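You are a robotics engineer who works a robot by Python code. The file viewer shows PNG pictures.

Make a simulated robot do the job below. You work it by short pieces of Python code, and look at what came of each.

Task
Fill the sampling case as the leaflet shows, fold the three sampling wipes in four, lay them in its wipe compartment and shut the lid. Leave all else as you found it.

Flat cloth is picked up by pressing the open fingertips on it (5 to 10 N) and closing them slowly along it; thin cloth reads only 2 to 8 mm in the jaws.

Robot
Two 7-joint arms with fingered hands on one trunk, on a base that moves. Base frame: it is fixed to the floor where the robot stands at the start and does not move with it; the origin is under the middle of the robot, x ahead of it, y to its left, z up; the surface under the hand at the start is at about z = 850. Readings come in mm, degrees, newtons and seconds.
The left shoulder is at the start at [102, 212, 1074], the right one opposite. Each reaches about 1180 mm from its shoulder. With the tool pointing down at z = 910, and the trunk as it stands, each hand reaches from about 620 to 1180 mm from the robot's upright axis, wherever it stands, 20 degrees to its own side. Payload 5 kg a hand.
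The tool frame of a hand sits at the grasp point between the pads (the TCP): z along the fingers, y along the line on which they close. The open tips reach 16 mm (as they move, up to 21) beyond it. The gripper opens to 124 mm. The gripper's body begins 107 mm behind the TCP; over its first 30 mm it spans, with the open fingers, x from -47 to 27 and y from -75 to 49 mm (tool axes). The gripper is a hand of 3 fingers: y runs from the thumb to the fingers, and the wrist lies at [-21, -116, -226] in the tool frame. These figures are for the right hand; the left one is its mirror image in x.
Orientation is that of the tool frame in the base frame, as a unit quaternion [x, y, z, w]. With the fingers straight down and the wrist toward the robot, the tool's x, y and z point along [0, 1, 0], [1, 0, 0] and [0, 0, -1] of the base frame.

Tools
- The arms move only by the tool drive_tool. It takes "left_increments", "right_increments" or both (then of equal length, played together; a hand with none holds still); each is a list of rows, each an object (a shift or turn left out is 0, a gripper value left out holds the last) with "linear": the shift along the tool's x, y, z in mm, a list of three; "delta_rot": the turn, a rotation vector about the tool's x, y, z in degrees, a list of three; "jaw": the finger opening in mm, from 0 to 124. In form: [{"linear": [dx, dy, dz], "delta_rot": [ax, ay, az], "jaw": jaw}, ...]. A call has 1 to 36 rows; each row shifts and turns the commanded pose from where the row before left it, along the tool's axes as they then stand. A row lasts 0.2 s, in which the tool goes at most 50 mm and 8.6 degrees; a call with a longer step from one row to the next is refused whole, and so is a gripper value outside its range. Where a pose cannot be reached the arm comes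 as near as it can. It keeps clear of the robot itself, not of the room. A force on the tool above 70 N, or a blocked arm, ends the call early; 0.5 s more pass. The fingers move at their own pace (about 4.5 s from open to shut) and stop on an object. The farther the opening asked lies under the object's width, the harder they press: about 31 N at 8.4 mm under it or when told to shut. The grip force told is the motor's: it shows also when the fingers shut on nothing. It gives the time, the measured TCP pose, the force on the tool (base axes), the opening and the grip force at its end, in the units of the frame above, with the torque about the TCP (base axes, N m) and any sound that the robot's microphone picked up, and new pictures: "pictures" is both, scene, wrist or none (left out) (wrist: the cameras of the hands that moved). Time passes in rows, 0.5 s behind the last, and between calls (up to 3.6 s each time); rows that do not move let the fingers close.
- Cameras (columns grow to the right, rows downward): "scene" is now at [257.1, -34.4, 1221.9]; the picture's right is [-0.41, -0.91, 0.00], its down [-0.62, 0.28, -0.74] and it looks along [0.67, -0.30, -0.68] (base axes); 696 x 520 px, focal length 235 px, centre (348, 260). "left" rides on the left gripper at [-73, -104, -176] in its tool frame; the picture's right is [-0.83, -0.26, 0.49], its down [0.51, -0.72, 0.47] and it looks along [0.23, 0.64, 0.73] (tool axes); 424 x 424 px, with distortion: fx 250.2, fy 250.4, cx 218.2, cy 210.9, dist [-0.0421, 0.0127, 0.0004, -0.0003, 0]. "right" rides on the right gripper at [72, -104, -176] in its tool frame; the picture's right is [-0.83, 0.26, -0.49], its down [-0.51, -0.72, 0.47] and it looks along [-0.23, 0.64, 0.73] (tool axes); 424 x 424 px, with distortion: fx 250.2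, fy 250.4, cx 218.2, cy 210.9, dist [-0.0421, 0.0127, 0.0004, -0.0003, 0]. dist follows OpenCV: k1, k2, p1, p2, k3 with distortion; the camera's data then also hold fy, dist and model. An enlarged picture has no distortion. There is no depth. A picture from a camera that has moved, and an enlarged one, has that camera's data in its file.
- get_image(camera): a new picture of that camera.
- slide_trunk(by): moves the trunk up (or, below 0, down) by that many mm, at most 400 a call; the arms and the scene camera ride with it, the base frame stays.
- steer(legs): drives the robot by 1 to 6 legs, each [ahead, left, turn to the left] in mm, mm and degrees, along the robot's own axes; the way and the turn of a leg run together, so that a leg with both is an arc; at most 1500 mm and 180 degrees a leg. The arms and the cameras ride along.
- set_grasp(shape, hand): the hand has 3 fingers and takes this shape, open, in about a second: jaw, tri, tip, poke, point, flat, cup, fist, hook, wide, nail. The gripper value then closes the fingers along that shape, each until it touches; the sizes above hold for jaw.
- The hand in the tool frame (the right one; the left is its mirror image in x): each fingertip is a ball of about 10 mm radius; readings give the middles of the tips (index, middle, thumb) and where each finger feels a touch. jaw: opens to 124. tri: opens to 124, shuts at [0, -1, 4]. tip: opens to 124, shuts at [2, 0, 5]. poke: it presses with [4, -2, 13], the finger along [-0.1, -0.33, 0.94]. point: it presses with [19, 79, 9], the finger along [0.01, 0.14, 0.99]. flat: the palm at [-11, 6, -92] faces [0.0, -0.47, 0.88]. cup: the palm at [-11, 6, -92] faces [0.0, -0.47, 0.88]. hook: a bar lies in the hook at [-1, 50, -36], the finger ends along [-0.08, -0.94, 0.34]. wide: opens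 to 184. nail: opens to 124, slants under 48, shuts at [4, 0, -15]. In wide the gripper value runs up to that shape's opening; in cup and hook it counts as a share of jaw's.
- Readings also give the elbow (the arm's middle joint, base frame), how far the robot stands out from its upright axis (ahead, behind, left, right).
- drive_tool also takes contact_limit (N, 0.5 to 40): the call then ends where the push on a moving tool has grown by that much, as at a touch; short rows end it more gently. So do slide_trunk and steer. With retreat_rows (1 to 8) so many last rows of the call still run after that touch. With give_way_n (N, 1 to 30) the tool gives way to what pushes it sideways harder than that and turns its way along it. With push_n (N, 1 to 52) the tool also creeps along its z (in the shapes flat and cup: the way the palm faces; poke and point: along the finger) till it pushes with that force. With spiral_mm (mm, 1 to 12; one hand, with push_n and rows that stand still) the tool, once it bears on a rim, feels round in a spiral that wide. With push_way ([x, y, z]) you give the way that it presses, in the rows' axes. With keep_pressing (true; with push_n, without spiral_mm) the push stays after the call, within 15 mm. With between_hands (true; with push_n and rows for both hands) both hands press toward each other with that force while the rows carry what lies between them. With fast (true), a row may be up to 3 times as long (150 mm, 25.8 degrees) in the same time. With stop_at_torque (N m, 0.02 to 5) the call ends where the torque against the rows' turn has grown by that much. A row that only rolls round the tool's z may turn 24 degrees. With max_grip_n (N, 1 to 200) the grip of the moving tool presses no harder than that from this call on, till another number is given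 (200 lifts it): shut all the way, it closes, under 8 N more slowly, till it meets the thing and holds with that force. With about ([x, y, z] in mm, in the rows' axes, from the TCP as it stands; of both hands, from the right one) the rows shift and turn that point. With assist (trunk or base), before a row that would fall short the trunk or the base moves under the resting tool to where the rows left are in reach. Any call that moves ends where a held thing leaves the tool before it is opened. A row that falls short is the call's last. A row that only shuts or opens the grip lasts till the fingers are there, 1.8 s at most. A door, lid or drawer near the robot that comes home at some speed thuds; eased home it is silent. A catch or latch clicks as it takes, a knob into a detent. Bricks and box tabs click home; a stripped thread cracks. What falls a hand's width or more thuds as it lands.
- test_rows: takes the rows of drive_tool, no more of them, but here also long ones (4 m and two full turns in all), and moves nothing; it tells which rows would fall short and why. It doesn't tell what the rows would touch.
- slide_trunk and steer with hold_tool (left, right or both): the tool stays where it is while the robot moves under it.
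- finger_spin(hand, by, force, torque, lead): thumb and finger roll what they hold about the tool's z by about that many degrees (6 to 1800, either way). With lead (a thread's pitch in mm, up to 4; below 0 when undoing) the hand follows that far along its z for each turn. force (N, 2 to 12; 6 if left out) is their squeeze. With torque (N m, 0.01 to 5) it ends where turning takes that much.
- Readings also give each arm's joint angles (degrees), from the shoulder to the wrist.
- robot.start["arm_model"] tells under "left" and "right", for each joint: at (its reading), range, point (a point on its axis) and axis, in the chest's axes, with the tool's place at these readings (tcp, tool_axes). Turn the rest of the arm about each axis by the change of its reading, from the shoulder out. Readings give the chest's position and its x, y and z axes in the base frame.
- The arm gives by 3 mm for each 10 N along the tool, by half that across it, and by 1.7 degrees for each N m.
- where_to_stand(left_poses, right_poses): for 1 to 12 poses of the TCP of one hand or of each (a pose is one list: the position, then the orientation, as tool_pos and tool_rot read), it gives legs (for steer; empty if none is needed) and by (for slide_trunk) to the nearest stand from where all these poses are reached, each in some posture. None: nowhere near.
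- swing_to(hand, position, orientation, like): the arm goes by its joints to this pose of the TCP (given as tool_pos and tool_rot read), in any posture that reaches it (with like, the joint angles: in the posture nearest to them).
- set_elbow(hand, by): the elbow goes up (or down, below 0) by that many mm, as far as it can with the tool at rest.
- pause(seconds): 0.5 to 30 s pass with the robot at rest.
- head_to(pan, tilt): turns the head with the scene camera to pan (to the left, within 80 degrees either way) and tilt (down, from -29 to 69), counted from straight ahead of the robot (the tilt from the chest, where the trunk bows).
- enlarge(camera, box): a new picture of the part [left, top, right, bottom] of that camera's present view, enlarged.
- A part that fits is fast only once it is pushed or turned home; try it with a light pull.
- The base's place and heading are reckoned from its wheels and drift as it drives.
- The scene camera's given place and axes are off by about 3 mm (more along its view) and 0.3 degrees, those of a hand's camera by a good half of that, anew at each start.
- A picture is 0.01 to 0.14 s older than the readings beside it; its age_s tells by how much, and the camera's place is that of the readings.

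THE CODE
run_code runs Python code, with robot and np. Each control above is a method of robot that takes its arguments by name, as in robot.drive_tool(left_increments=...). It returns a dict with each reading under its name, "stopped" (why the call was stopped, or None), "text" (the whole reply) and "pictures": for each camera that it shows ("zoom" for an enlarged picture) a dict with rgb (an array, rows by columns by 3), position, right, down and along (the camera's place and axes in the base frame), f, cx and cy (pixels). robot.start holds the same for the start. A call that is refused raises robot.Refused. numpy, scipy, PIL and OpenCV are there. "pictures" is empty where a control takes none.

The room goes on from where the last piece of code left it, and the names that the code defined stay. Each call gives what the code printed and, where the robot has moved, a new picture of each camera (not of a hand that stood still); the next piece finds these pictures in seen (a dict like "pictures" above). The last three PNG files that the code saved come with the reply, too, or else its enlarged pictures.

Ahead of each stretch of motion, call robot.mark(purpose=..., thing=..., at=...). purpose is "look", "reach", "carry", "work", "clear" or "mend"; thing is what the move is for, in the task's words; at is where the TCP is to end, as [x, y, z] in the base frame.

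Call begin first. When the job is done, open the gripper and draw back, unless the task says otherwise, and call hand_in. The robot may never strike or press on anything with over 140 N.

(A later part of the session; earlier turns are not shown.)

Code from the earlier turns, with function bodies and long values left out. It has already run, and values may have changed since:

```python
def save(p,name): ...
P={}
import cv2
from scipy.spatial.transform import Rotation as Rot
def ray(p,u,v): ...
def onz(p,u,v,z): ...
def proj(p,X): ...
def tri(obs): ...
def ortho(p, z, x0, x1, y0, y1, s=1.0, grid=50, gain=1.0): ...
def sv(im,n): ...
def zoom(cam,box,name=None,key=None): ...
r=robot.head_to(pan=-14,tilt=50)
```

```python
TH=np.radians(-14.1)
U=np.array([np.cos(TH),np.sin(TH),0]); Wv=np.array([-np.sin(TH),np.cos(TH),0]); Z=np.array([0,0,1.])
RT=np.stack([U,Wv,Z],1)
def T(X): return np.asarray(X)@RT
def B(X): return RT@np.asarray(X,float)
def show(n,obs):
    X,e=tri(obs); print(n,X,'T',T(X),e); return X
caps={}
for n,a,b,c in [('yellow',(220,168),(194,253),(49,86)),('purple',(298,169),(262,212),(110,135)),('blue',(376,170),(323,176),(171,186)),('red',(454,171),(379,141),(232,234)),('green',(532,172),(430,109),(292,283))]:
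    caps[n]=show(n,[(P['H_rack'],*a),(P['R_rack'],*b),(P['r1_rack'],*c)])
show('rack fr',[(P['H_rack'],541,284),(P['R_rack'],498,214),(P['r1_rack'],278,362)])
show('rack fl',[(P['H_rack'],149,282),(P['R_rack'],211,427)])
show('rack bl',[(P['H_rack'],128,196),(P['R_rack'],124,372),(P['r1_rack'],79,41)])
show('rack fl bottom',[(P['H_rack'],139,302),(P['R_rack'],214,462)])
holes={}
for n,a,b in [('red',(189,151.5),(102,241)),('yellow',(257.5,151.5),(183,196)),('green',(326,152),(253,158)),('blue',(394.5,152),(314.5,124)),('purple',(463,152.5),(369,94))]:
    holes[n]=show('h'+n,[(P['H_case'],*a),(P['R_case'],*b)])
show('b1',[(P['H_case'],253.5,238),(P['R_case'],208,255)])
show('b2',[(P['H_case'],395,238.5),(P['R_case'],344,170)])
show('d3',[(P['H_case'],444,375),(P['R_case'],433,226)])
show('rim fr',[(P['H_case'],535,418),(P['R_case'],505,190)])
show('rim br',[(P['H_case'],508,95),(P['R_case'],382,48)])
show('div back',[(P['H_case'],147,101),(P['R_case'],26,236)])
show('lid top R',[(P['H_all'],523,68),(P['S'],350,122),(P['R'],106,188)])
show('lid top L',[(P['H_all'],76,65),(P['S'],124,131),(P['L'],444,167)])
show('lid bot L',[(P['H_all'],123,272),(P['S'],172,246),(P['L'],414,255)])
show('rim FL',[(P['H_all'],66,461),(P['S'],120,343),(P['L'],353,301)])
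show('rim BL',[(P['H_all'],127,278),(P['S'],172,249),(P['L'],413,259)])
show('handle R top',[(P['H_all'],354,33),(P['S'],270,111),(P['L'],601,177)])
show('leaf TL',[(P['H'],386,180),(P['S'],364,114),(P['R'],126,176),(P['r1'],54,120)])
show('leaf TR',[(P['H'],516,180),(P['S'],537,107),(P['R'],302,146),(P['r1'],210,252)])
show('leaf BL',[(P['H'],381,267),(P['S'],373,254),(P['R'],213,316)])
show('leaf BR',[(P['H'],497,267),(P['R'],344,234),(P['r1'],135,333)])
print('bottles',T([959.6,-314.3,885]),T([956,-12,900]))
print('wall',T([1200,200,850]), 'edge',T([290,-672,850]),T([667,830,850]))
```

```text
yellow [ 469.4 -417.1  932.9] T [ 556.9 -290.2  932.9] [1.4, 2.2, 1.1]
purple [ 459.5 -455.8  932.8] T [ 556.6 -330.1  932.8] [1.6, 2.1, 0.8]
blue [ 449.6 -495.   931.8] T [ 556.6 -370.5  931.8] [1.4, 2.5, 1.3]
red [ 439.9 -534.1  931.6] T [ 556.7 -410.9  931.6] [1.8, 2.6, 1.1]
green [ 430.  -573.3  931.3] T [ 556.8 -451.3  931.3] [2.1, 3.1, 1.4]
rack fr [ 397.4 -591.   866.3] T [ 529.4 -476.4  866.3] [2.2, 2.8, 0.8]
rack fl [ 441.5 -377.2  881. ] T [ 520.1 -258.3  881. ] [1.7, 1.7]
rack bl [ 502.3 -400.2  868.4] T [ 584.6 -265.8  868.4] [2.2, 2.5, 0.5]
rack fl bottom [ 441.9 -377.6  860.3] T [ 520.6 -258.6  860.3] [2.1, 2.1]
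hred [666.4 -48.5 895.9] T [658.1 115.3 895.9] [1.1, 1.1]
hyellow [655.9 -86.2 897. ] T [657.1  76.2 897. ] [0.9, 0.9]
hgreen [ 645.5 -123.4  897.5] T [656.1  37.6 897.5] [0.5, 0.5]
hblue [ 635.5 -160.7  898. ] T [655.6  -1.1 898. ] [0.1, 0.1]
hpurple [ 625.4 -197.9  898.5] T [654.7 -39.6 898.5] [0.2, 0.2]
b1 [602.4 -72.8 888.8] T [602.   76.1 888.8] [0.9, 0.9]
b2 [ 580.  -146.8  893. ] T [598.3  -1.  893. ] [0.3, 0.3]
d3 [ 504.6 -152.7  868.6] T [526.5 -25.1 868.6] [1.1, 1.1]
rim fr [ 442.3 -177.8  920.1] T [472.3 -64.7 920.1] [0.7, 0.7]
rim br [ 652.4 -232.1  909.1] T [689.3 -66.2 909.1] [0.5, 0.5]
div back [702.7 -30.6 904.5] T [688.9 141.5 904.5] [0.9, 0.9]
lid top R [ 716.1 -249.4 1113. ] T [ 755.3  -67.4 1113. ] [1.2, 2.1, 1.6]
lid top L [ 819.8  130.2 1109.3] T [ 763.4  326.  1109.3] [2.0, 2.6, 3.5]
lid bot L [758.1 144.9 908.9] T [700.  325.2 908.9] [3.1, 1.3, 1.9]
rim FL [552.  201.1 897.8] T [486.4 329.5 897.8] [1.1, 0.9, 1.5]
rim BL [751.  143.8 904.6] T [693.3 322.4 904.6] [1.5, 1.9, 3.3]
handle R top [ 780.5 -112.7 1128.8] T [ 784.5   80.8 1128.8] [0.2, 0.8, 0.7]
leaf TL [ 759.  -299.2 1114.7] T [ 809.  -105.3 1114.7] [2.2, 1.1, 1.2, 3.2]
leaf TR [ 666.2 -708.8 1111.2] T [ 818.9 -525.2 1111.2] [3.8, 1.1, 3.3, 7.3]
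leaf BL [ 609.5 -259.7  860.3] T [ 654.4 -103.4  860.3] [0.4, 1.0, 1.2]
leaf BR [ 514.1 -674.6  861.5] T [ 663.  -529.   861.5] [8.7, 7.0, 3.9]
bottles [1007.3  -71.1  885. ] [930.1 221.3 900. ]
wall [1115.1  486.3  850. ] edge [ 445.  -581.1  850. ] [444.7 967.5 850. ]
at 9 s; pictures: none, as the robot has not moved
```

```python
from scipy.optimize import least_squares
AM=robot.start['arm_model']
state=dict(r)
def upd(r):
    global state
    state={**state,**{k:v for k,v in r.items() if k!='pictures'}}
    return r
def chest(s=None):
    s=s or state
    return np.array(s['chest position'],float), np.array(s['chest axes'],float).T
def fk(h,q,ch=None):
    m=AM[h]; cp,cR=ch or chest()
    R=np.eye(3); t=np.zeros(3); pts=[]
    for i in range(7):
        p=np.array(m['point'][i]); a=np.array(m['axis'][i]); a=a/np.linalg.norm(a)
        pts.append(R@p+t)
        Ri=Rot.from_rotvec(a*np.radians(q[i]-m['at'][i])).as_matrix()
        t=t+R@(p-Ri@p); R=R@Ri
    tcp=R@np.array(m['tcp'])+t; Rt=R@np.array(m['tool_axes']).T
    return cR@tcp+cp, cR@Rt, np.array(pts)@cR.T+cp
for h in ['left','right']:
    p,R,pts=fk(h,state[h+'_joint angles']); print(h,p,state[h+'_tool_pos'],Rot.from_matrix(R).as_quat().round(3).tolist()); print(pts)
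def pose(h): return np.array(state[h+'_tool_pos'],float), Rot.from_quat(state[h+'_tool_rot']).as_matrix()
R0=np.array([[0,1,0],[1,0,0],[0,0,-1.]]).T
def ori(yaw=0,pitch=0,roll=0):
    # yaw: to the left relative to the table normal; pitch>0: fingers point more forward (wrist lower)
    return Rot.from_euler('z',np.degrees(TH)+yaw,degrees=True).as_matrix()@R0@Rot.from_euler('x',-pitch,degrees=True).as_matrix()@Rot.from_euler('y',roll,degrees=True).as_matrix()
print(ori(0,20).T@RT)
def ik(h,p,R,q0,ch=None,wq=0.02):
    rg=np.array(AM[h]['range']); q0=np.clip(q0,rg[:,0]+2.1,rg[:,1]-2.1)
    def f(q):
        pp,RR,_=fk(h,q,ch)
        return np.r_[pp-p,5*np.degrees(Rot.from_matrix(RR@R.T).as_rotvec()),wq*(q-q0)]
    s=least_squares(f,q0,bounds=(rg[:,0]+2,rg[:,1]-2))
    e=f(s.x); return s.x,np.linalg.norm(e[:3]),np.linalg.norm(e[3:6])/5
tests={'tube_y':('right',[557,-290,922],ori()),'tube_g':('right',[557,-451,922],ori()),'hole_r':('right',[657,115,930],ori()),'hole_r up':('right',[657,115,1000],ori()),'hole_p':('right',[657,-40,930],ori()),
'bh':('right',[600,-1,900],ori()),'dish':('right',[527,-25,875],ori()),'dish1':('right',[527,100,875],ori()),
'bot1':('right',[1007,-71,895],ori(0)),'bot1y':('right',[1007,-71,895],ori(45)),'bot2':('left',[930,221,895],ori(-80)),'bhL':('left',[600,76,900],ori(-30))}
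ch0=chest(robot.start); ch1=chest()
def chmid(a):
    return ch0[0]*(1-a)+ch1[0]*a, Rot.from_euler('y',36.75*(1-a)+11.6*a,degrees=True).as_matrix()
for a in [1,0.6,0.3,0]:
  print('trunk',a)
  for k,(h,p,R) in tests.items():
    q,e1,e2=ik(h,B(p),R,np.array(state[h+'_joint angles']),chmid(a))
    pts=fk(h,q,chmid(a))[2]
    print('  ',k,q.round(0),round(e1,1),round(e2,1),'elbow',T(pts[3]).round(0),'wrist',T(pts[5]).round(0))
```

```text
left [ 784.7  -23.  1373.5] [784.2, -23.6, 1374.2] [0.708, 0.706, -0.002, -0.005]
[[  21.3  128.  1360.6]
 [  21.3  211.8 1360.6]
 [ 158.6  252.8 1353.5]
 [ 488.6  320.4 1357.2]
 [ 569.7  225.7 1432.6]
 [ 671.    -2.  1600.2]
 [ 703.7   -1.9 1555.9]]
right [ 503.4 -626.4 1380. ] [503.3, -626.5, 1379.9] [0.707, 0.707, -0.0, -0.0]
[[  21.3 -127.9 1360.6]
 [  21.3 -211.6 1360.6]
 [  24.4 -353.5 1338.9]
 [  58.9 -687.3 1311.4]
 [ 169.3 -698.6 1406. ]
 [ 387.8 -647.7 1605.6]
 [ 420.8 -647.7 1561.7]]
[[-0.   1.   0. ]
 [ 0.9  0.   0.3]
 [ 0.3  0.  -0.9]]
trunk 1
   tube_y [ -6.  44.  11. 132.  27. -79.  35.] 0.0 0.0 elbow [  84. -544. 1026.] wrist [ 441. -311. 1147.]
   tube_g [-15.  40.  33. 123.  41. -72.  13.] 0.0 0.0 elbow [  20. -545. 1031.] wrist [ 441. -472. 1147.]
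   hole_r [ 39.  16. -37. 110.   1. -99.  50.] 0.0 0.0 elbow [ 333. -245.  961.] wrist [ 541.   94. 1155.]
   hole_r up [  45.   16.  -37.  113.    5. -106.   51.] 0.0 0.0 elbow [ 373. -241.  989.] wrist [ 541.   94. 1225.]
   hole_p [ 30.  29. -25. 119.  10. -94.  45.] 0.0 0.0 elbow [ 285. -369.  965.] wrist [ 541.  -61. 1155.]
   bh [ 25.  25. -29. 122.   3. -95.  48.] 0.0 0.0 elbow [ 250. -350.  941.] wrist [ 484.  -22. 1125.]
   dish [ 15.  27. -28. 130.  -2. -94.  49.] 0.0 0.0 elbow [ 179. -383.  930.] wrist [ 411.  -46. 1100.]
   dish1 [  25.   17.  -41.  122.   -9. -100.   54.] 0.0 0.0 elbow [ 230. -280.  915.] wrist [ 411.   79. 1100.]
   bot1 [ 63.  17. -23.  51.  15. -63.  23.] 0.0 0.0 elbow [ 471. -230. 1095.] wrist [ 891.  -92. 1120.]
   bot1y [ 70.  17. -17.  34.  47. -61. -42.] 0.0 0.0 elbow [ 502. -224. 1148.] wrist [ 940. -168. 1120.]
   bot2 [ 84.  -4. -41.   9.  76. -71. -93.] 44.2 7.5 elbow [ 430.  270. 1242.] wrist [ 856.  326. 1133.]
   bhL [ 64.  32. -74. 109.  40. -62.  31.] 0.0 0.0 elbow [ 247.  509. 1108.] wrist [ 510.  152. 1126.]
trunk 0.6
   tube_y [  3.  51.  22. 142.  39. -89.  40.] 0.0 0.0 elbow [ 139. -577.  962.] wrist [ 441. -311. 1147.]
   tube_g [ -6.  43.  46. 131.  50. -85.  15.] 0.0 0.0 elbow [  60. -557.  938.] wrist [ 441. -472. 1147.]
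   hole_r [  58.   18.  -39.  119.    8. -113.   54.] 0.0 0.0 elbow [ 423. -242.  891.] wrist [ 541.   94. 1155.]
   hole_r up [-53. 145.  70. 120.  58. -81. 104.] 0.0 0.0 elbow [ 552. -334. 1341.] wrist [ 541.   94. 1225.]
   hole_p [-48. 129.  53. 129.  47. -70. 104.] 0.0 0.0 elbow [ 490. -461. 1339.] wrist [ 541.  -61. 1155.]
   bh [  44.   27.  -29.  133.   10. -111.   50.] 0.0 0.0 elbow [ 340. -344.  857.] wrist [ 484.  -22. 1125.]
   dish [  34.   29.  -29.  142.    5. -111.   51.] 0.0 0.0 elbow [ 275. -375.  837.] wrist [ 411.  -46. 1100.]
   dish1 [  67.   32.  -67.  133.   19. -113.   85.] 0.0 0.0 elbow [ 460. -339.  960.] wrist [ 411.   79. 1100.]
   bot1 [ 73.  22. -23.  68.  18. -78.  25.] 0.0 0.0 elbow [ 503. -261.  989.] wrist [ 891.  -92. 1120.]
   bot1y [ 77.  23. -19.  56.  48. -74. -29.] 0.0 0.0 elbow [ 520. -269. 1021.] wrist [ 940. -168. 1120.]
   bot2 [100.  -4. -37.   9.  72. -81. -88.] 13.3 2.3 elbow [ 472.  279. 1182.] wrist [ 908.  335. 1123.]
   bhL [ 76.  31. -65. 119.  45. -76.  33.] 0.0 0.0 elbow [ 290.  518. 1008.] wrist [ 510.  152. 1126.]
trunk 0.3
   tube_y [ 12.  61.  31. 142.  56. -94.  44.] 18.3 3.0 elbow [ 199. -611.  949.] wrist [ 469. -324. 1152.]
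   tube_g [  4.  46.  55. 134.  58. -95.  17.] 0.0 0.0 elbow [ 108. -570.  872.] wrist [ 441. -472. 1147.]
   hole_r [  92.   32.  -60.  123.   37. -113.   80.] 0.0 0.0 elbow [ 554. -314.  982.] wrist [ 541.   94. 1155.]
   hole_r up [ 104.   34.  -64.  123.   48. -113.   84.] 0.0 0.0 elbow [ 579. -318. 1065.] wrist [ 541.   94. 1225.]
   hole_p [-29. 127.  53. 133.  57. -72. 100.] 0.0 0.0 elbow [ 483. -475. 1303.] wrist [ 541.  -61. 1155.]
   bh [-36. 132.  57. 139.  54. -78. 111.] 0.0 0.0 elbow [ 518. -433. 1288.] wrist [ 484.  -22. 1125.]
   dish [  82.   48.  -59.  142.   40. -113.   86.] 29.8 4.6 elbow [ 483. -443.  966.] wrist [ 453.  -23. 1104.]
   dish1 [ -60.  145.   80.  139.   50. -101.  117.] 0.0 0.0 elbow [ 587. -324. 1159.] wrist [ 411.   79. 1100.]
   bot1 [ 83.  24. -23.  76.  20. -87.  26.] 0.0 0.0 elbow [ 536. -273.  925.] wrist [ 891.  -92. 1120.]
   bot1y [ 86.  26. -19.  65.  49. -82. -23.] 0.0 0.0 elbow [ 548. -285.  951.] wrist [ 940. -168. 1120.]
   bot2 [108.   0. -38.  24.  73. -90. -77.] 0.1 0.0 elbow [ 489.  319. 1092.] wrist [ 931.  339. 1121.]
   bhL [ 86.  29. -58. 125.  50. -87.  34.] 0.0 0.0 elbow [335. 512. 936.] wrist [ 510.  152. 1126.]
trunk 0
   tube_y [  22.   69.   42.  142.   70. -100.   47.] 23.5 4.1 elbow [ 249. -625.  923.] wrist [ 477. -328. 1159.]
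   tube_g [  15.   52.   63.  135.   67. -105.   20.] 0.0 0.0 elbow [ 167. -586.  819.] wrist [ 441. -472. 1147.]
   hole_r [-22. 145.  67. 126.  72. -81. 106.] 0.0 0.0 elbow [ 559. -333. 1274.] wrist [ 541.   94. 1155.]
   hole_r up [-15. 145.  68. 123.  80. -80. 101.] 0.0 0.0 elbow [ 532. -340. 1318.] wrist [ 541.   94. 1225.]
   hole_p [-11. 125.  54. 135.  69. -75.  96.] 0.0 0.0 elbow [ 469. -485. 1263.] wrist [ 541.  -61. 1155.]
   bh [-16. 131.  58. 141.  66. -79. 108.] 0.0 0.0 elbow [ 504. -443. 1264.] wrist [ 484.  -22. 1125.]
   dish [ 113.   50.  -68.  142.   63. -113.   95.] 42.7 7.4 elbow [ 552. -434. 1009.] wrist [ 475.  -12. 1118.]
   dish1 [ 124.   35.  -83.  142.   59. -113.  113.] 0.1 0.0 elbow [ 610. -315. 1056.] wrist [ 411.   79. 1100.]
   bot1 [-28. 140.  53.  81.  80. -52.  60.] 0.0 0.0 elbow [ 564. -374. 1221.] wrist [ 891.  -92. 1120.]
   bot1y [-35. 135.  64.  71. 114. -46. -12.] 0.0 0.0 elbow [ 566. -399. 1172.] wrist [ 940. -168. 1120.]
   bot2 [115.   4. -37.  39.  75. -96. -66.] 0.0 0.0 elbow [ 504.  358. 1004.] wrist [ 931.  339. 1121.]
   bhL [ 97.  25. -51. 127.  55. -97.  36.] 0.0 0.0 elbow [391. 496. 872.] wrist [ 510.  152. 1126.]
at 9 s; pictures: none, as the robot has not moved
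```

```python
from scipy.spatial.transform import Slerp
def dense_path(p0,R0_,wps,blend=40):
    # wps: list of (pos,R); returns dense samples of pos & rot with rounded corners
    Ps=[np.array(p0,float)]+[np.array(w[0],float) for w in wps]
    Rs=[R0_]
    for w in wps: Rs.append(Rs[-1] if w[1] is None else w[1])
    n=len(Ps); rots=Rot.from_matrix(np.array(Rs)); sl=Slerp(np.arange(n),rots)
    L=[max(np.linalg.norm(Ps[i+1]-Ps[i]),1e-6) for i in range(n-1)]
    def lin(s):
        i=min(int(s),n-2); return Ps[i]+(s-i)*(Ps[i+1]-Ps[i])
    ss=np.linspace(0,n-1,200*(n-1)+1); out=np.array([lin(s) for s in ss]); rr=sl(ss); rq=rr.as_matrix()
    for i in range(1,n-1):
        b=wps[i-1][3] if len(wps[i-1])>3 else blend
        if b<=0: continue
        a=min(b/L[i-1],0.5); c=min(b/L[i],0.5)
        A=lin(i-a); C=lin(i+c); RA=sl(i-a); RC=sl(i+c); RB=rots[i]
        va=(RA*RB.inv()).as_rotvec(); vc=(RC*RB.inv()).as_rotvec()
        for k in np.where((ss>i-a)&(ss<i+c))[0]:
            s=ss[k]; t=0.5*(s-(i-a))/a if s<=i else 0.5+0.5*(s-i)/c
            out[k]=(1-t)**2*A+2*t*(1-t)*Ps[i]+t*t*C
            rq[k]=(Rot.from_rotvec((1-t)**2*va+t*t*vc)*RB).as_matrix()
    return ss,out,Rot.from_matrix(rq)
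def plan(h,wps,v=42,w=7.5,n=None,blend=40,start=None,ease=2.0):
    p0,Rs=start or pose(h)
    ss,pts,rr=dense_path(p0,Rs,wps,blend)
    dl=np.linalg.norm(np.diff(pts,axis=0),axis=1)/v
    da=np.degrees((rr[1:]*rr[:-1].inv()).magnitude())/w
    c=np.r_[0,np.cumsum(np.maximum(dl,da)+1e-9)]
    tot=c[-1]
    N=max(1,int(np.ceil(tot+(ease if tot>ease else tot)*0.999)))
    if n: N=max(N,n)
    e=min(ease+ (N-tot-ease)*0.3 if N>tot+ease else ease,N/2)
    t=np.arange(1,N+1,dtype=float)
    if e>0:
        vv=1/(N-e); f=np.where(t<e,vv*t*t/(2*e),np.where(t>N-e,1-vv*(N-t)**2/(2*e),vv*(t-e/2)))
    else: f=t/N
    idx=np.clip(np.interp(f*tot,c,np.arange(len(c))),0,len(c)-1)
    sl=Slerp(np.arange(len(c)),rr)
    poses=[(np.array([np.interp(i,np.arange(len(c)),pts[:,k]) for k in range(3)]),sl(i).as_matrix(),np.interp(i,np.arange(len(c)),ss)) for i in idx]
    rows=[]; pp,RR=p0,Rs; lastj=None
    for p,R,s in poses:
        row={'linear':(RR.T@(p-pp)).round(3).tolist(),'delta_rot':np.degrees(Rot.from_matrix(RR.T@R).as_rotvec()).round(4).tolist()}
        seg=min(int(s-1e-6),len(wps)-1)
        js=[wp[2] for wp in wps[:seg+1] if len(wp)>2 and wp[2] is not None]
        if js and js[-1]!=lastj: row['jaw']=float(js[-1]); lastj=js[-1]
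        rows.append(row); pp,RR=p,R
    return rows,poses
def rep(r,hs):
    if r.get('stopped'): print('STOPPED:',r['stopped'])
    for h in hs:
        p,R=pose(h)
        print(h,'T',T(p),'F(T)',T(state[h+'_wrist_force']),'grip',state[h+'_grip_width'],state[h+'_grip_force'],'q',np.round(state[h+'_joint angles']),'elb',T(state[h+'_elbow']).round(0))
    known=('time','left_','right_','trunk travel','robot x','stands out','chest','head pan')
    for l in r['text'].split('\n'):
        if l.strip() and (not l.startswith(known) or 'touch' in l or 'mean' in l): print('   |',l)
def go(h,wps,v=42,w=7.5,n=None,blend=40,hold=0,ease=2.0,quiet=False,**kw):
    rows,_=plan(h,wps,v,w,n,blend,ease=ease); rows+= [{'linear':[0,0,0]}]*hold
    for i in range(0,len(rows),36):
        r=upd(robot.drive_tool(**{h+'_increments':rows[i:i+36]},**kw))
        if r['stopped']: break
    if not quiet or r['stopped']: rep(r,[h])
    return r
def go2(wl,wr,v=42,w=7.5,n=None,blend=40,hold=0,**kw):
    N=max(len(plan('left',wl,v,w,n,blend)[0]),len(plan('right',wr,v,w,n,blend)[0]))
    a=plan('left',wl,v,w,N,blend)[0]+[{'linear':[0,0,0]}]*hold; b=plan('right',wr,v,w,N,blend)[0]+[{'linear':[0,0,0]}]*hold
    for i in range(0,len(a),36):
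        r=upd(robot.drive_tool(left_increments=a[i:i+36],right_increments=b[i:i+36],**kw))
        if r['stopped']: break
    rep(r,['left','right']); return r
def test(h,wps,**k):
    rows,_=plan(h,wps,**k); print(len(rows),'rows'); print(robot.test_rows(**{h+'_increments':rows[:36]})['text'])
wps=[(B([545,-333,1080]),ori(),50),(B([555,-333,985]),ori())]
test('right',wps)
robot.mark(purpose='reach',thing='purple tube',at=B([557,-333,928]).tolist())
r=go('right',wps)
P['r2']=zoom('right',[60,170,314,424],'z1.png')
```

```text
13 rows
every row is in reach
right fingertips at the last pose, as now bent (base frame): [[529.0, -467.0, 981.0], [524.0, -491.0, 980.0], [389.0, -441.0, 983.0]]
right T [ 556.4 -332.8  984.6] F(T) [ 0.4 -0.2 -0.3] grip 48.6 0.1 q [ -7.  45.  22. 134.  36. -84.  30.] elb [  85. -554. 1036.]
   | right joints allow a turn about the tool's z of: [50.0, -230.0]
at 12 s; pictures: scene, right, z1.png
```

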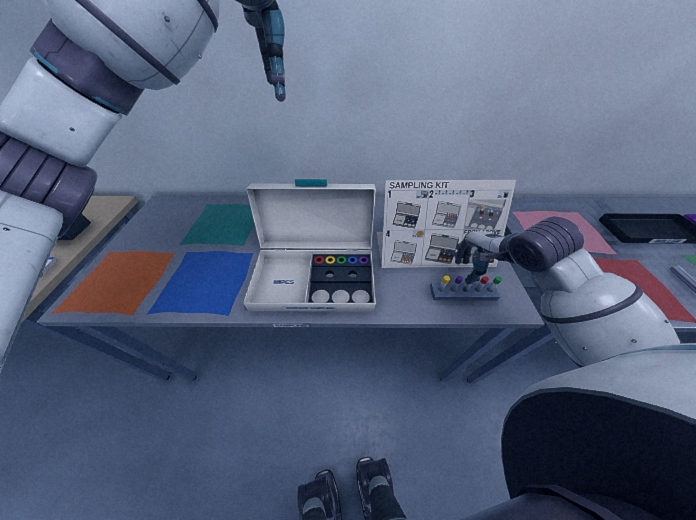

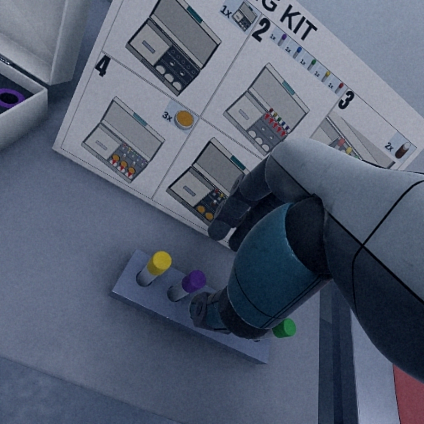

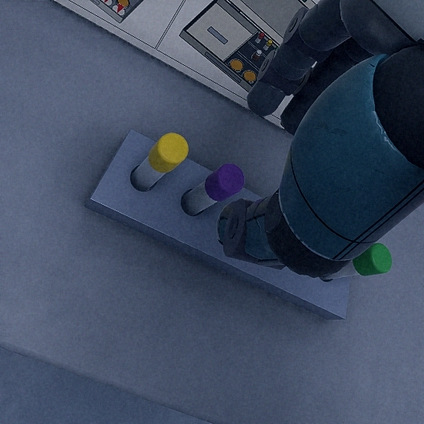

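```python
p=zoom('right',[110,230,230,350],'z1.png','r2z')
save(P['r0_rack'],'z2.png')
zoom('scene',[430,215,546,302],'z3.png','H2')
print(state['right_fingertips'])
```

```text
[[8.3, 34.5, 5.2], [-15.0, 35.2, 5.6], [-0.6, -35.9, 3.9]]
at 12 s; pictures: z1.png, z2.png, z3.png
```

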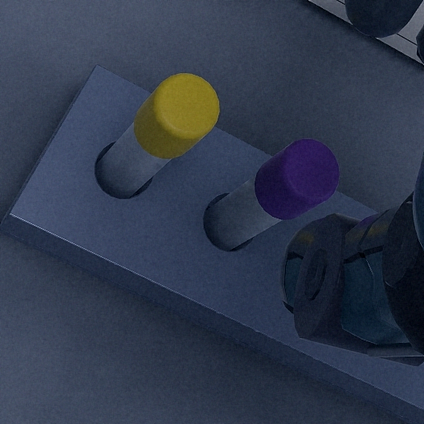

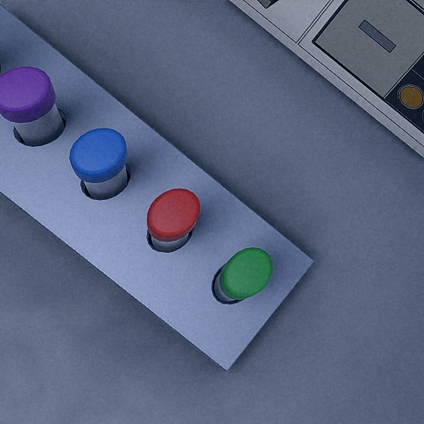

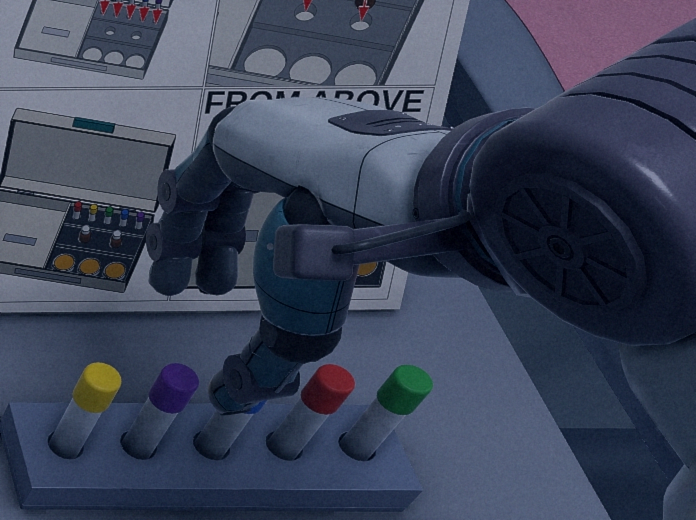

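```python
show('yellow',[(P['r2z'],187,105),(P['r1_rack'],49,86)])
show('purple',[(P['r2z'],310.5,169),(P['r1_rack'],110,135),(P['r0_rack'],23,88)])
show('purple',[(P['r2z'],310.5,169),(P['r1_rack'],110,135)])
show('green',[(P['r2'],377,259),(P['r1_rack'],293,283),(P['r0_rack'],249,273)])
show('rack bl',[(P['r2z'],96,66),(P['r1_rack'],79,41)])
show('rack fr',[(P['r2'],345,319),(P['r1_rack'],278,362),(P['r0_rack'],227,370)])
for z in (866,870,874):
    print(z,T(onz(P['r2z'],10,215,z)),T(onz(P['r2z'],96,66,z)),T(onz(P['r2z'],123,170,z)),T(onz(P['r2z'],231,222,z)))
# fingertip projections
p,R=pose('right')
im=P['r2']['rgb'].copy()
for t in state['right_fingertips']:
    uv=proj(P['r2'],p+R@np.array(t)); cv2.circle(im,tuple(int(x) for x in uv),3,(255,0,0),-1); d=np.linalg.norm(p+R@np.array(t)-P['r2']['position']); cv2.circle(im,tuple(int(x) for x in uv),int(10*P['r2']['f']/d),(255,0,0),1)
sv(cv2.resize(im,None,fx=2,fy=2),'o1.png')
im=P['H2']['rgb'].copy()
for t in state['right_fingertips']:
    uv=proj(P['H2'],p+R@np.array(t)); cv2.circle(im,tuple(int(x) for x in uv),3,(255,0,0),-1); d=np.linalg.norm(p+R@np.array(t)-P['H2']['position']); cv2.circle(im,tuple(int(x) for x in uv),int(10*P['H2']['f']/d),(255,0,0),1)
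sv(im,'o2.png')
```

```text
yellow [ 467.2 -419.7  938.7] T [ 555.3 -293.3  938.7] [0.9, 0.9]
purple [ 457.3 -457.7  940.6] T [ 555.  -332.5  940.6] [1.1, 0.9, 0.3]
purple [ 457.4 -457.9  940. ] T [ 555.2 -332.7  940. ] [0.9, 0.9]
green [ 428.1 -574.3  935.3] T [ 555.1 -452.7  935.3] [1.2, 0.8, 0.7]
rack bl [ 500.2 -402.8  874.2] T [ 583.2 -268.8  874.2] [1.2, 1.2]
rack fr [ 395.7 -590.6  877.8] T [ 527.7 -476.4  877.8] [1.4, 1.1, 0.5]
866 [ 529.7 -270.3  866. ] [ 586.2 -270.   866. ] [ 557.8 -295.1  866. ] [ 558.4 -336.8  866. ]
870 [ 528.6 -270.2  870. ] [ 584.3 -269.9  870. ] [ 556.3 -294.6  870. ] [ 556.9 -335.8  870. ]
874 [ 527.5 -270.   874. ] [ 582.5 -269.7  874. ] [ 554.8 -294.1  874. ] [ 555.4 -334.7  874. ]
at 12 s; pictures: o1.png, o2.png
```

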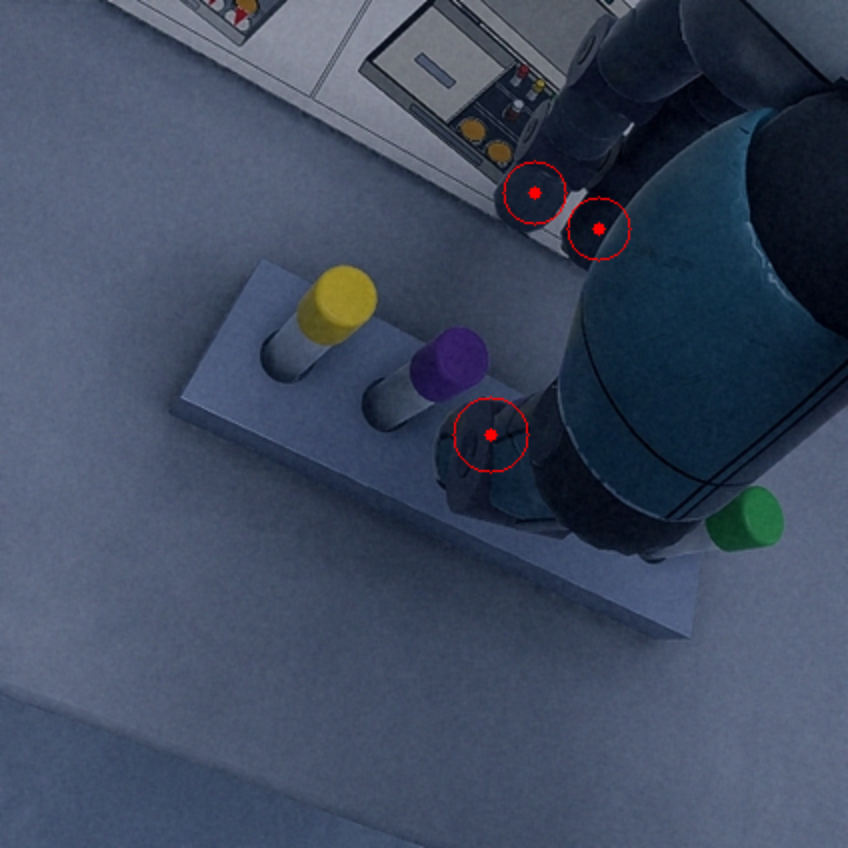

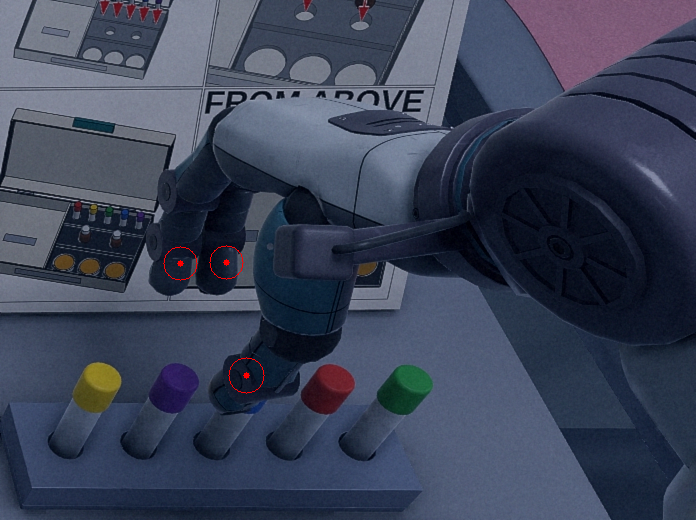

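```python
r=go('right',[(B([554,-330.3,934]),ori())],v=25)
def grip(h,jaw,n=1,**kw):
    r=upd(robot.drive_tool(**{h+'_increments':[{'jaw':float(jaw)}]+[{'linear':[0,0,0]}]*n},**kw)); rep(r,[h]); print('tips',state[h+'_fingertips']); return r
zoom('right',[130,200,270,340],'z1.png')
r=grip('right',0,2,max_grip_n=14)
zoom('right',[130,200,270,340],'z2.png','g1')
zoom('scene',[430,235,530,310],'z3.png')
```

```text
right T [ 553.7 -330.8  934.3] F(T) [ 0.5 -0.3 -0.4] grip 48.6 0.0 q [ -9.  42.  19. 132.  31. -79.  29.] elb [  62. -540. 1022.]
   | right joints allow a turn about the tool's z of: [160.0, -230.0]
right T [ 553.8 -330.8  934.3] F(T) [ 0.6 -0.3 -0.4] grip 8.8 9.5 q [ -9.  42.  19. 132.  31. -79.  29.] elb [  62. -540. 1022.]
   | left_mean force: [0.12, -0.12, 0.18]
   | right_mean force: [0.42, -0.45, -0.37]
   | right_touch: [[2.0, 5.8, 4.4], [-12.1, 11.1, 5.4], [-3.0, -6.9, 2.9]]
   | right joints allow a turn about the tool's z of: [160.0, -230.0]
tips [[9.2, 8.0, 3.7], [-14.4, 16.7, 5.4], [0.0, -14.0, 3.0]]
at 16 s; pictures: scene, right, z1.png, z2.png, z3.png
```

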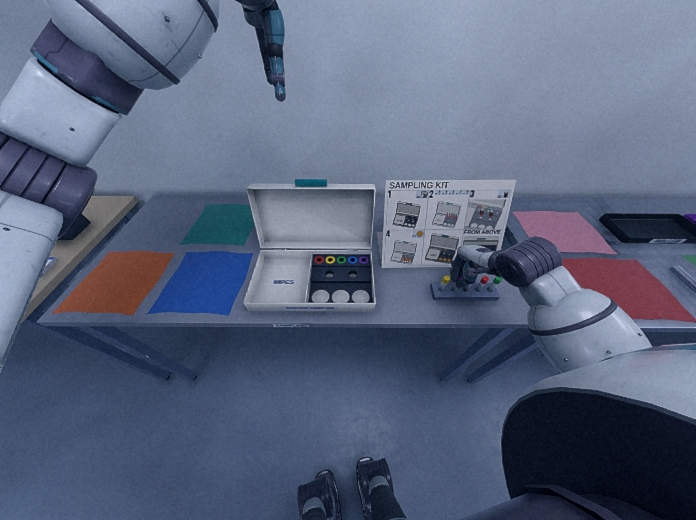

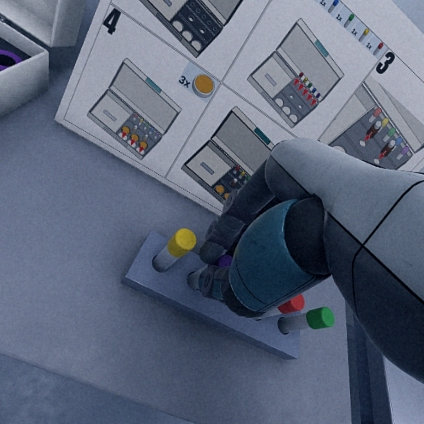

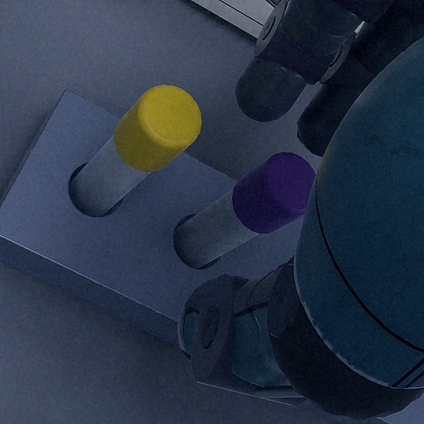

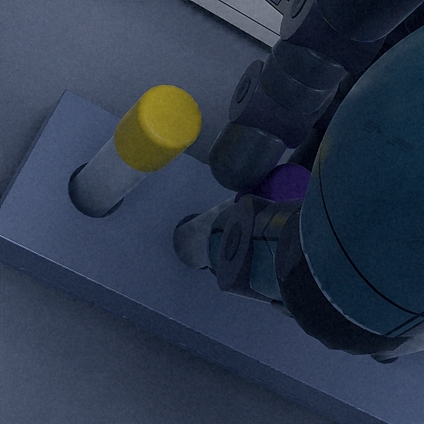

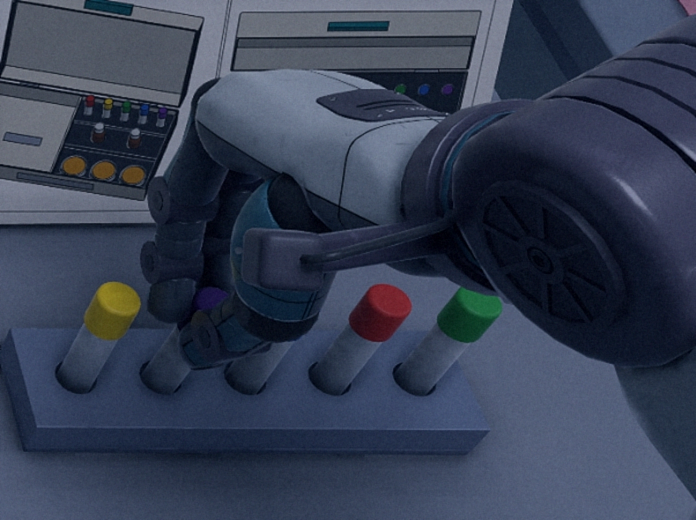

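```python
def circ(pts):
    p=np.array(pts)[:,:2]; A=np.c_[2*p,np.ones(len(p))]; s=np.linalg.lstsq(A,(p**2).sum(1),rcond=None)[0]; return s[:2],np.sqrt(s[2]+s[0]**2+s[1]**2)
print(circ(state['right_touch']))
robot.mark(purpose='carry',thing='purple tube',at=B([655,-35,935]).tolist())
r=go('right',[(B([553.8,-330.8,1045]),ori(),None,45),(B([645,-36,1035]),ori(),None,30),(B([652,-34,990]),ori())])
P['c1']=robot.get_image(camera='right')['pictures']['right']
zoom('right',[110,200,250,340],'z1.png','c1z')
zoom('scene',[325,215,425,290],'z2.png','c1s')
print(state.get('right_touch'))
```

```text
(array([-7.4,  2.2]), np.float64(10.085979886316077))
right T [651.5 -33.7 990.6] F(T) [ 0.4  0.  -0.1] grip 7.3 13.9 q [  36.   31.  -27.  122.   14. -101.   48.] elb [ 326. -375.  993.]
   | right_touch: [[1.5, 6.1, 3.7], [-11.9, 10.6, 5.1], [-2.9, -6.3, 3.6]]
   | right joints allow a turn about the tool's z of: [20.0, -240.0]
[[1.5, 6.1, 3.7], [-11.9, 10.6, 5.1], [-2.9, -6.3, 3.6]]
at 19 s; pictures: scene, right, z1.png, z2.png
```

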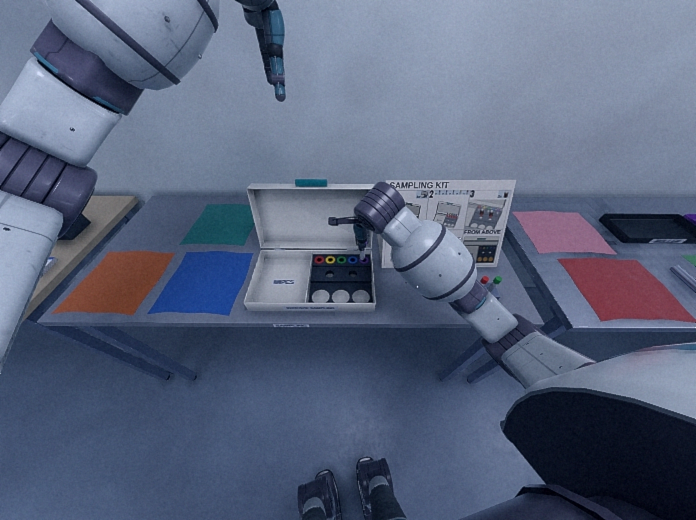

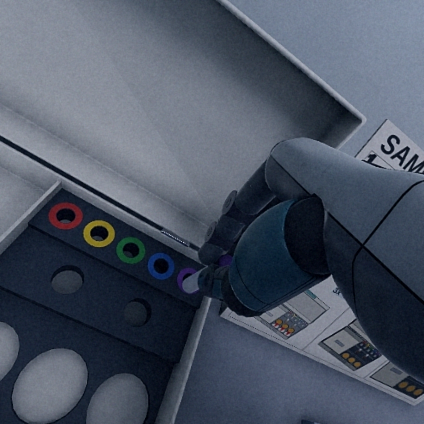

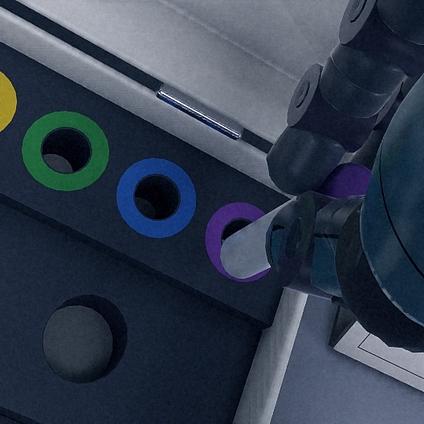

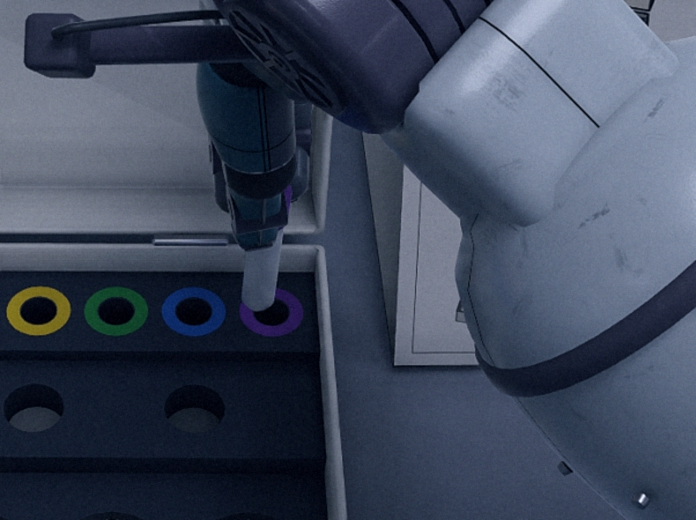

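```python
def ringfit(p,uv,rad):
    im=p['rgb']; hsv=cv2.cvtColor(cv2.GaussianBlur(im,(3,3),0),cv2.COLOR_RGB2HSV).astype(int)
    return hsv
pz=zoom('right',[40,180,220,360],'z1.png','c1h')
ps=zoom('scene',[308,235,388,295],'z2.png','c1s2')
zoom('right',[165,250,235,320],'z3.png','c1t')
```

```text
at 19 s; pictures: z1.png, z2.png, z3.png
```

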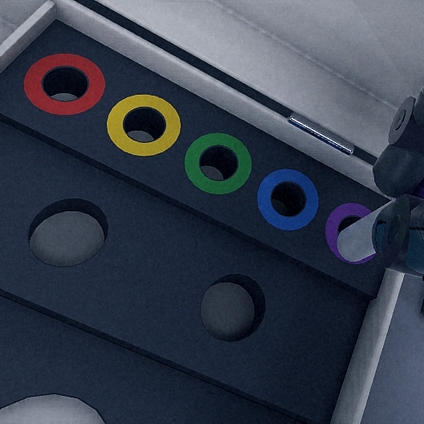

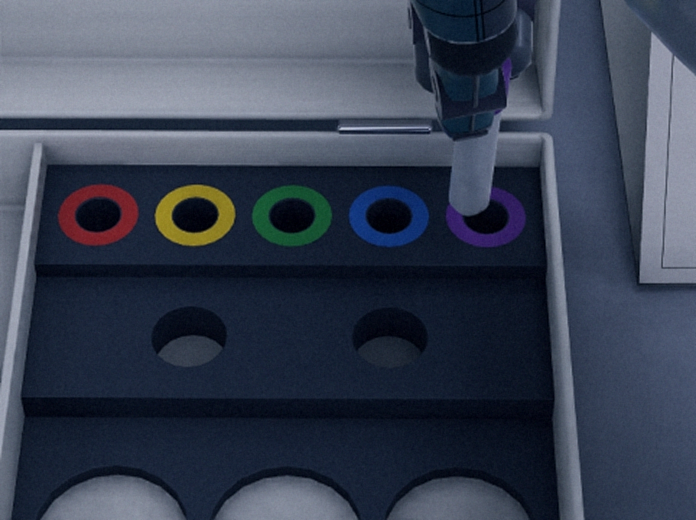

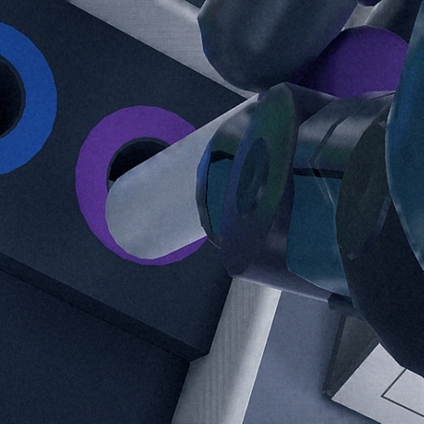

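```python
HUE={'red':(170,8),'yellow':(18,35),'green':(60,90),'blue':(103,116),'purple':(125,145)}
def cmask(p,c,smin=140):
    hsv=cv2.cvtColor(cv2.GaussianBlur(p['rgb'],(3,3),0),cv2.COLOR_RGB2HSV).astype(int)
    a,b=HUE[c]; h=hsv[...,0]
    m=((h>=a)&(h<=b)) if a<b else ((h>=a)|(h<=b))
    if c=='blue': return (m&(hsv[...,1]>185)&(hsv[...,2]>70)).astype(np.uint8)
    return (m&(hsv[...,1]>smin-20*(c in('purple','red')))&(hsv[...,2]>50)).astype(np.uint8)
def ringpts(p,c):
    m=cmask(p,c); cs,_=cv2.findContours(m,cv2.RETR_EXTERNAL,cv2.CHAIN_APPROX_NONE)
    k=max(cs,key=lambda k:cv2.contourArea(cv2.convexHull(k))); return k[:,0,:].astype(float)+0.5
def rcirc(X):
    X=np.array(X)[:,:2]; best=None; rng=np.random.default_rng(0)
    for _ in range(300):
        i=rng.choice(len(X),3,replace=False)
        c,rr=circ(X[i]); n=(abs(np.linalg.norm(X-c,axis=1)-rr)<0.5)
        if np.isfinite(rr) and (best is None or n.sum()>best.sum()): best=n
    return circ(X[best])
def ring(p,c,z):
    X=np.array([T(onz(p,u,v,z)) for u,v in ringpts(p,c)]); return rcirc(X)
for z in (885,890,895):
    for k in ['c1h','c1s2']:
        res=[ring(P[k],c,z) for c in HUE]
        print(z,k,[(x[0].round(1).tolist(),round(x[1],1)) for x in res])
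# tip outline
tipc=[(108,195),(106,215),(112,240),(125,254),(143,261),(160,258),(117,182)]
for z in (910,915,920):
    print(z,circ([T(onz(P['c1t'],u,v,z)) for u,v in tipc]), circ([T(onz(P['c1s2'],u,v,z)) for u,v in [(448,199),(454,210),(468,215),(482,212),(490,203)]]))
```

```text
885 c1h [([670.5, 113.2], np.float64(16.1)), ([670.5, 73.6], np.float64(15.7)), ([670.5, 34.0], np.float64(16.3)), ([670.4, -5.6], np.float64(16.3)), ([670.5, -45.2], np.float64(15.9))]
885 c1s2 [([666.6, 117.7], np.float64(16.0)), ([666.5, 78.1], np.float64(15.8)), ([666.4, 38.5], np.float64(16.2)), ([666.2, -1.2], np.float64(16.2)), ([666.2, -40.8], np.float64(16.0))]
890 c1h [([668.3, 111.9], np.float64(15.8)), ([668.3, 73.0], np.float64(15.4)), ([668.3, 34.1], np.float64(16.0)), ([668.2, -4.8], np.float64(16.0)), ([668.2, -43.7], np.float64(15.6))]
890 c1s2 [([662.4, 116.9], np.float64(15.9)), ([662.3, 77.6], np.float64(15.7)), ([662.2, 38.3], np.float64(16.0)), ([662.0, -1.0], np.float64(16.1)), ([662.0, -40.4], np.float64(15.8))]
895 c1h [([666.0, 110.6], np.float64(15.5)), ([666.0, 72.4], np.float64(15.2)), ([666.0, 34.2], np.float64(15.7)), ([666.0, -4.0], np.float64(15.7)), ([666.0, -42.2], np.float64(15.4))]
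895 c1s2 [([658.2, 116.1], np.float64(15.8)), ([658.1, 77.1], np.float64(15.6)), ([658.0, 38.1], np.float64(15.9)), ([657.8, -0.9], np.float64(15.9)), ([657.8, -40.0], np.float64(15.7))]
910 (array([653.4, -39.1]), np.float64(8.042002195569495)) (array([654.2, -32.5]), np.float64(8.409622626961339))
915 (array([651.3, -37.5]), np.float64(7.885786146704072)) (array([650. , -32.1]), np.float64(8.341051013875948))
920 (array([649.2, -36. ]), np.float64(7.729570097827972)) (array([645.7, -31.7]), np.float64(8.27247940078875))
at 19 s; pictures: none, as the robot has not moved
```

```python
def edgeplane(p,a,b):
    n=np.cross(ray(p,*a)[1],ray(p,*b)[1]); return n/np.linalg.norm(n)
def axisdir(edges):
    N=np.array([edgeplane(*e) for e in edges]); d=np.linalg.svd(N)[2][-1]; d=d*np.sign(d[2]); return d
d=axisdir([(P['c1t'],(117,182),(255,95)),(P['c1t'],(160,258),(206,236)),(P['c1s2'],(448,199),(454,140)),(P['c1s2'],(490,203),(501,115))])
print('lean deg',np.degrees(T(d)[:2]))
def drawtube(p,tip,d,L=80,rad=8,im=None,col=(255,255,0)):
    im=p['rgb'].copy() if im is None else im
    a=np.cross(d,[1,0,0]); a/=np.linalg.norm(a); b=np.cross(d,a)
    for s,rr in ((0,rad),(L-20,rad),(L,9.5)):
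        X=np.array([tip+s*d+rr*(np.cos(t)*a+np.sin(t)*b) for t in np.linspace(0,2*np.pi,40)])
        cv2.polylines(im,[np.round(proj(p,X)*8).astype(np.int32)],True,col,1,cv2.LINE_AA,3)
    return im
sv(drawtube(P['c1t'],B([649,-35.9,920.5]),d),'o1.png')
sv(drawtube(P['c1s2'],B([649-4.1,-35.9+4.4,920.5]),d),'o2.png')
```

```text
lean deg [-0.4 -1.5]
at 19 s; pictures: o1.png, o2.png
```

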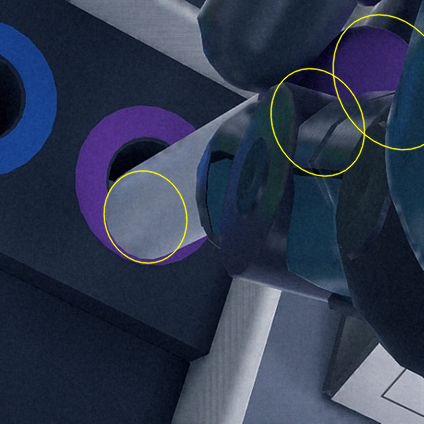

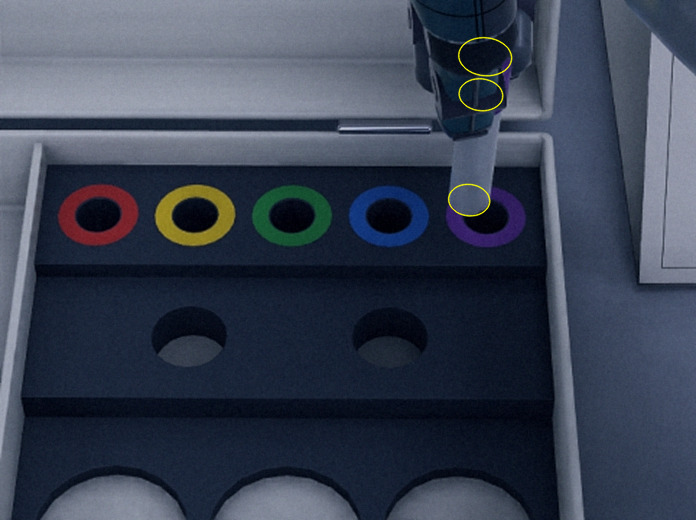

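```python
r=go('right',[(B([672,-42.6,975]),ori(),None,10),(B([673,-43,961.5]),ori())],v=20)
zoom('right',[150,235,240,325],'z1.png','c2t')
zoom('scene',[325,235,395,288],'z2.png','c2s')
for k in ['c2t','c2s']:
    print(k,ring(P[k],'purple',885),ring(P[k],'blue',885))
p,R=pose('right'); print(T(p)+[-2.5,-2.2,-70])
```

```text
right T [672.6 -42.5 962.2] F(T) [ 0.1 -0.1  0. ] grip 6.8 14.4 q [ 35.  32. -27. 119.  14. -96.  47.] elb [ 319. -385.  993.]
   | right_touch: [[1.9, 6.3, 4.2], [-12.0, 11.3, 5.8], [-3.1, -6.3, 2.8]]
   | right joints allow a turn about the tool's z of: [30.0, -240.0]
c2t (array([670.6, -45.4]), np.float64(16.092718554531796)) (array([670.7,  -5.9]), np.float64(16.215223622663533))
c2s (array([665.9, -40.6]), np.float64(15.610035001371484)) (array([666.1,  -0.8]), np.float64(16.13975011691871))
[670.1 -44.7 892.2]
at 21 s; pictures: scene, right, z1.png, z2.png
```

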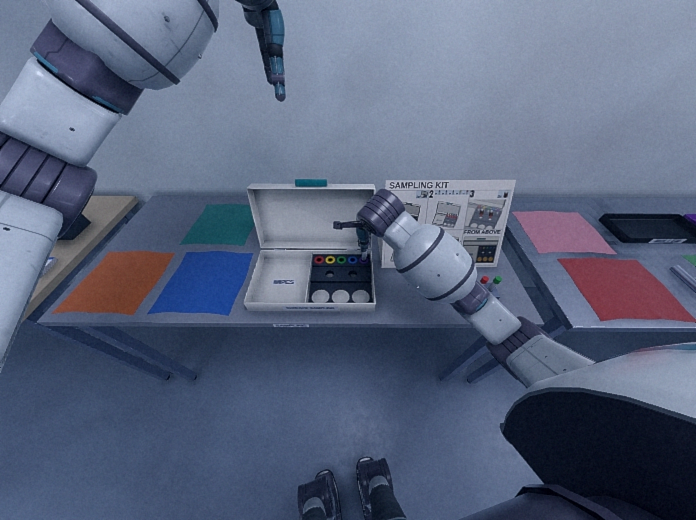

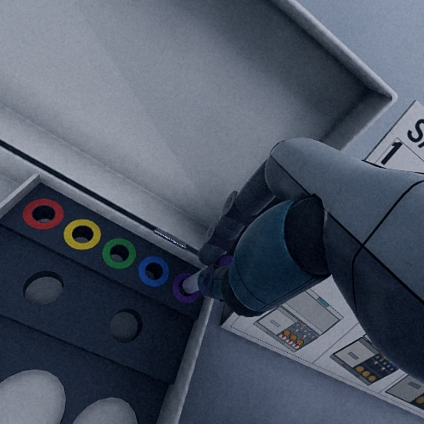

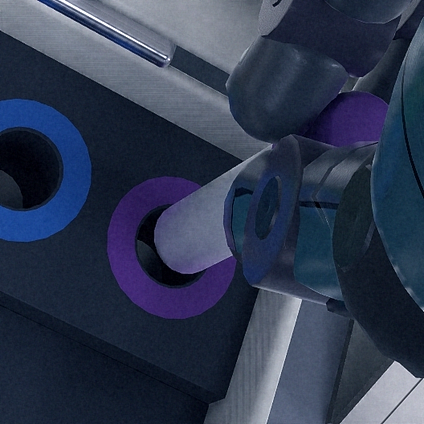

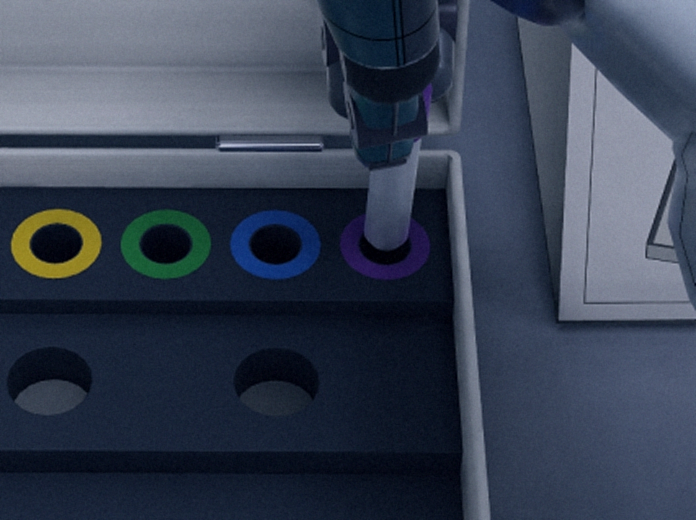

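```python
r=go('right',[(B([672.8,-42.6,926]),ori())],v=4,ease=0,contact_limit=3)
zoom('right',[150,235,240,325],'z1.png')
zoom('scene',[325,235,395,288],'z2.png')
```

```text
STOPPED: stopped in row 10 (right hand): the force on the tool changed by as much as was asked; the commanded pose now lies on the row's line, as far along as the tool got
right T [673.3 -42.8 930.7] F(T) [ 0.3 -0.3  1. ] grip 7.0 13.3 q [ 33.  32. -28. 117.  12. -92.  48.] elb [ 305. -386.  985.]
   | right_touch: [[1.6, 5.7, 4.1], [-11.7, 11.1, 5.6], [-3.0, -5.7, 3.0]]
   | right joints allow a turn about the tool's z of: [40.0, -240.0]
   | stopped in row 10 (right hand): the force on the tool changed by as much as was asked; the commanded pose now lies on the row's line, as far along as the tool got
at 23 s; pictures: scene, right, z1.png, z2.png
```

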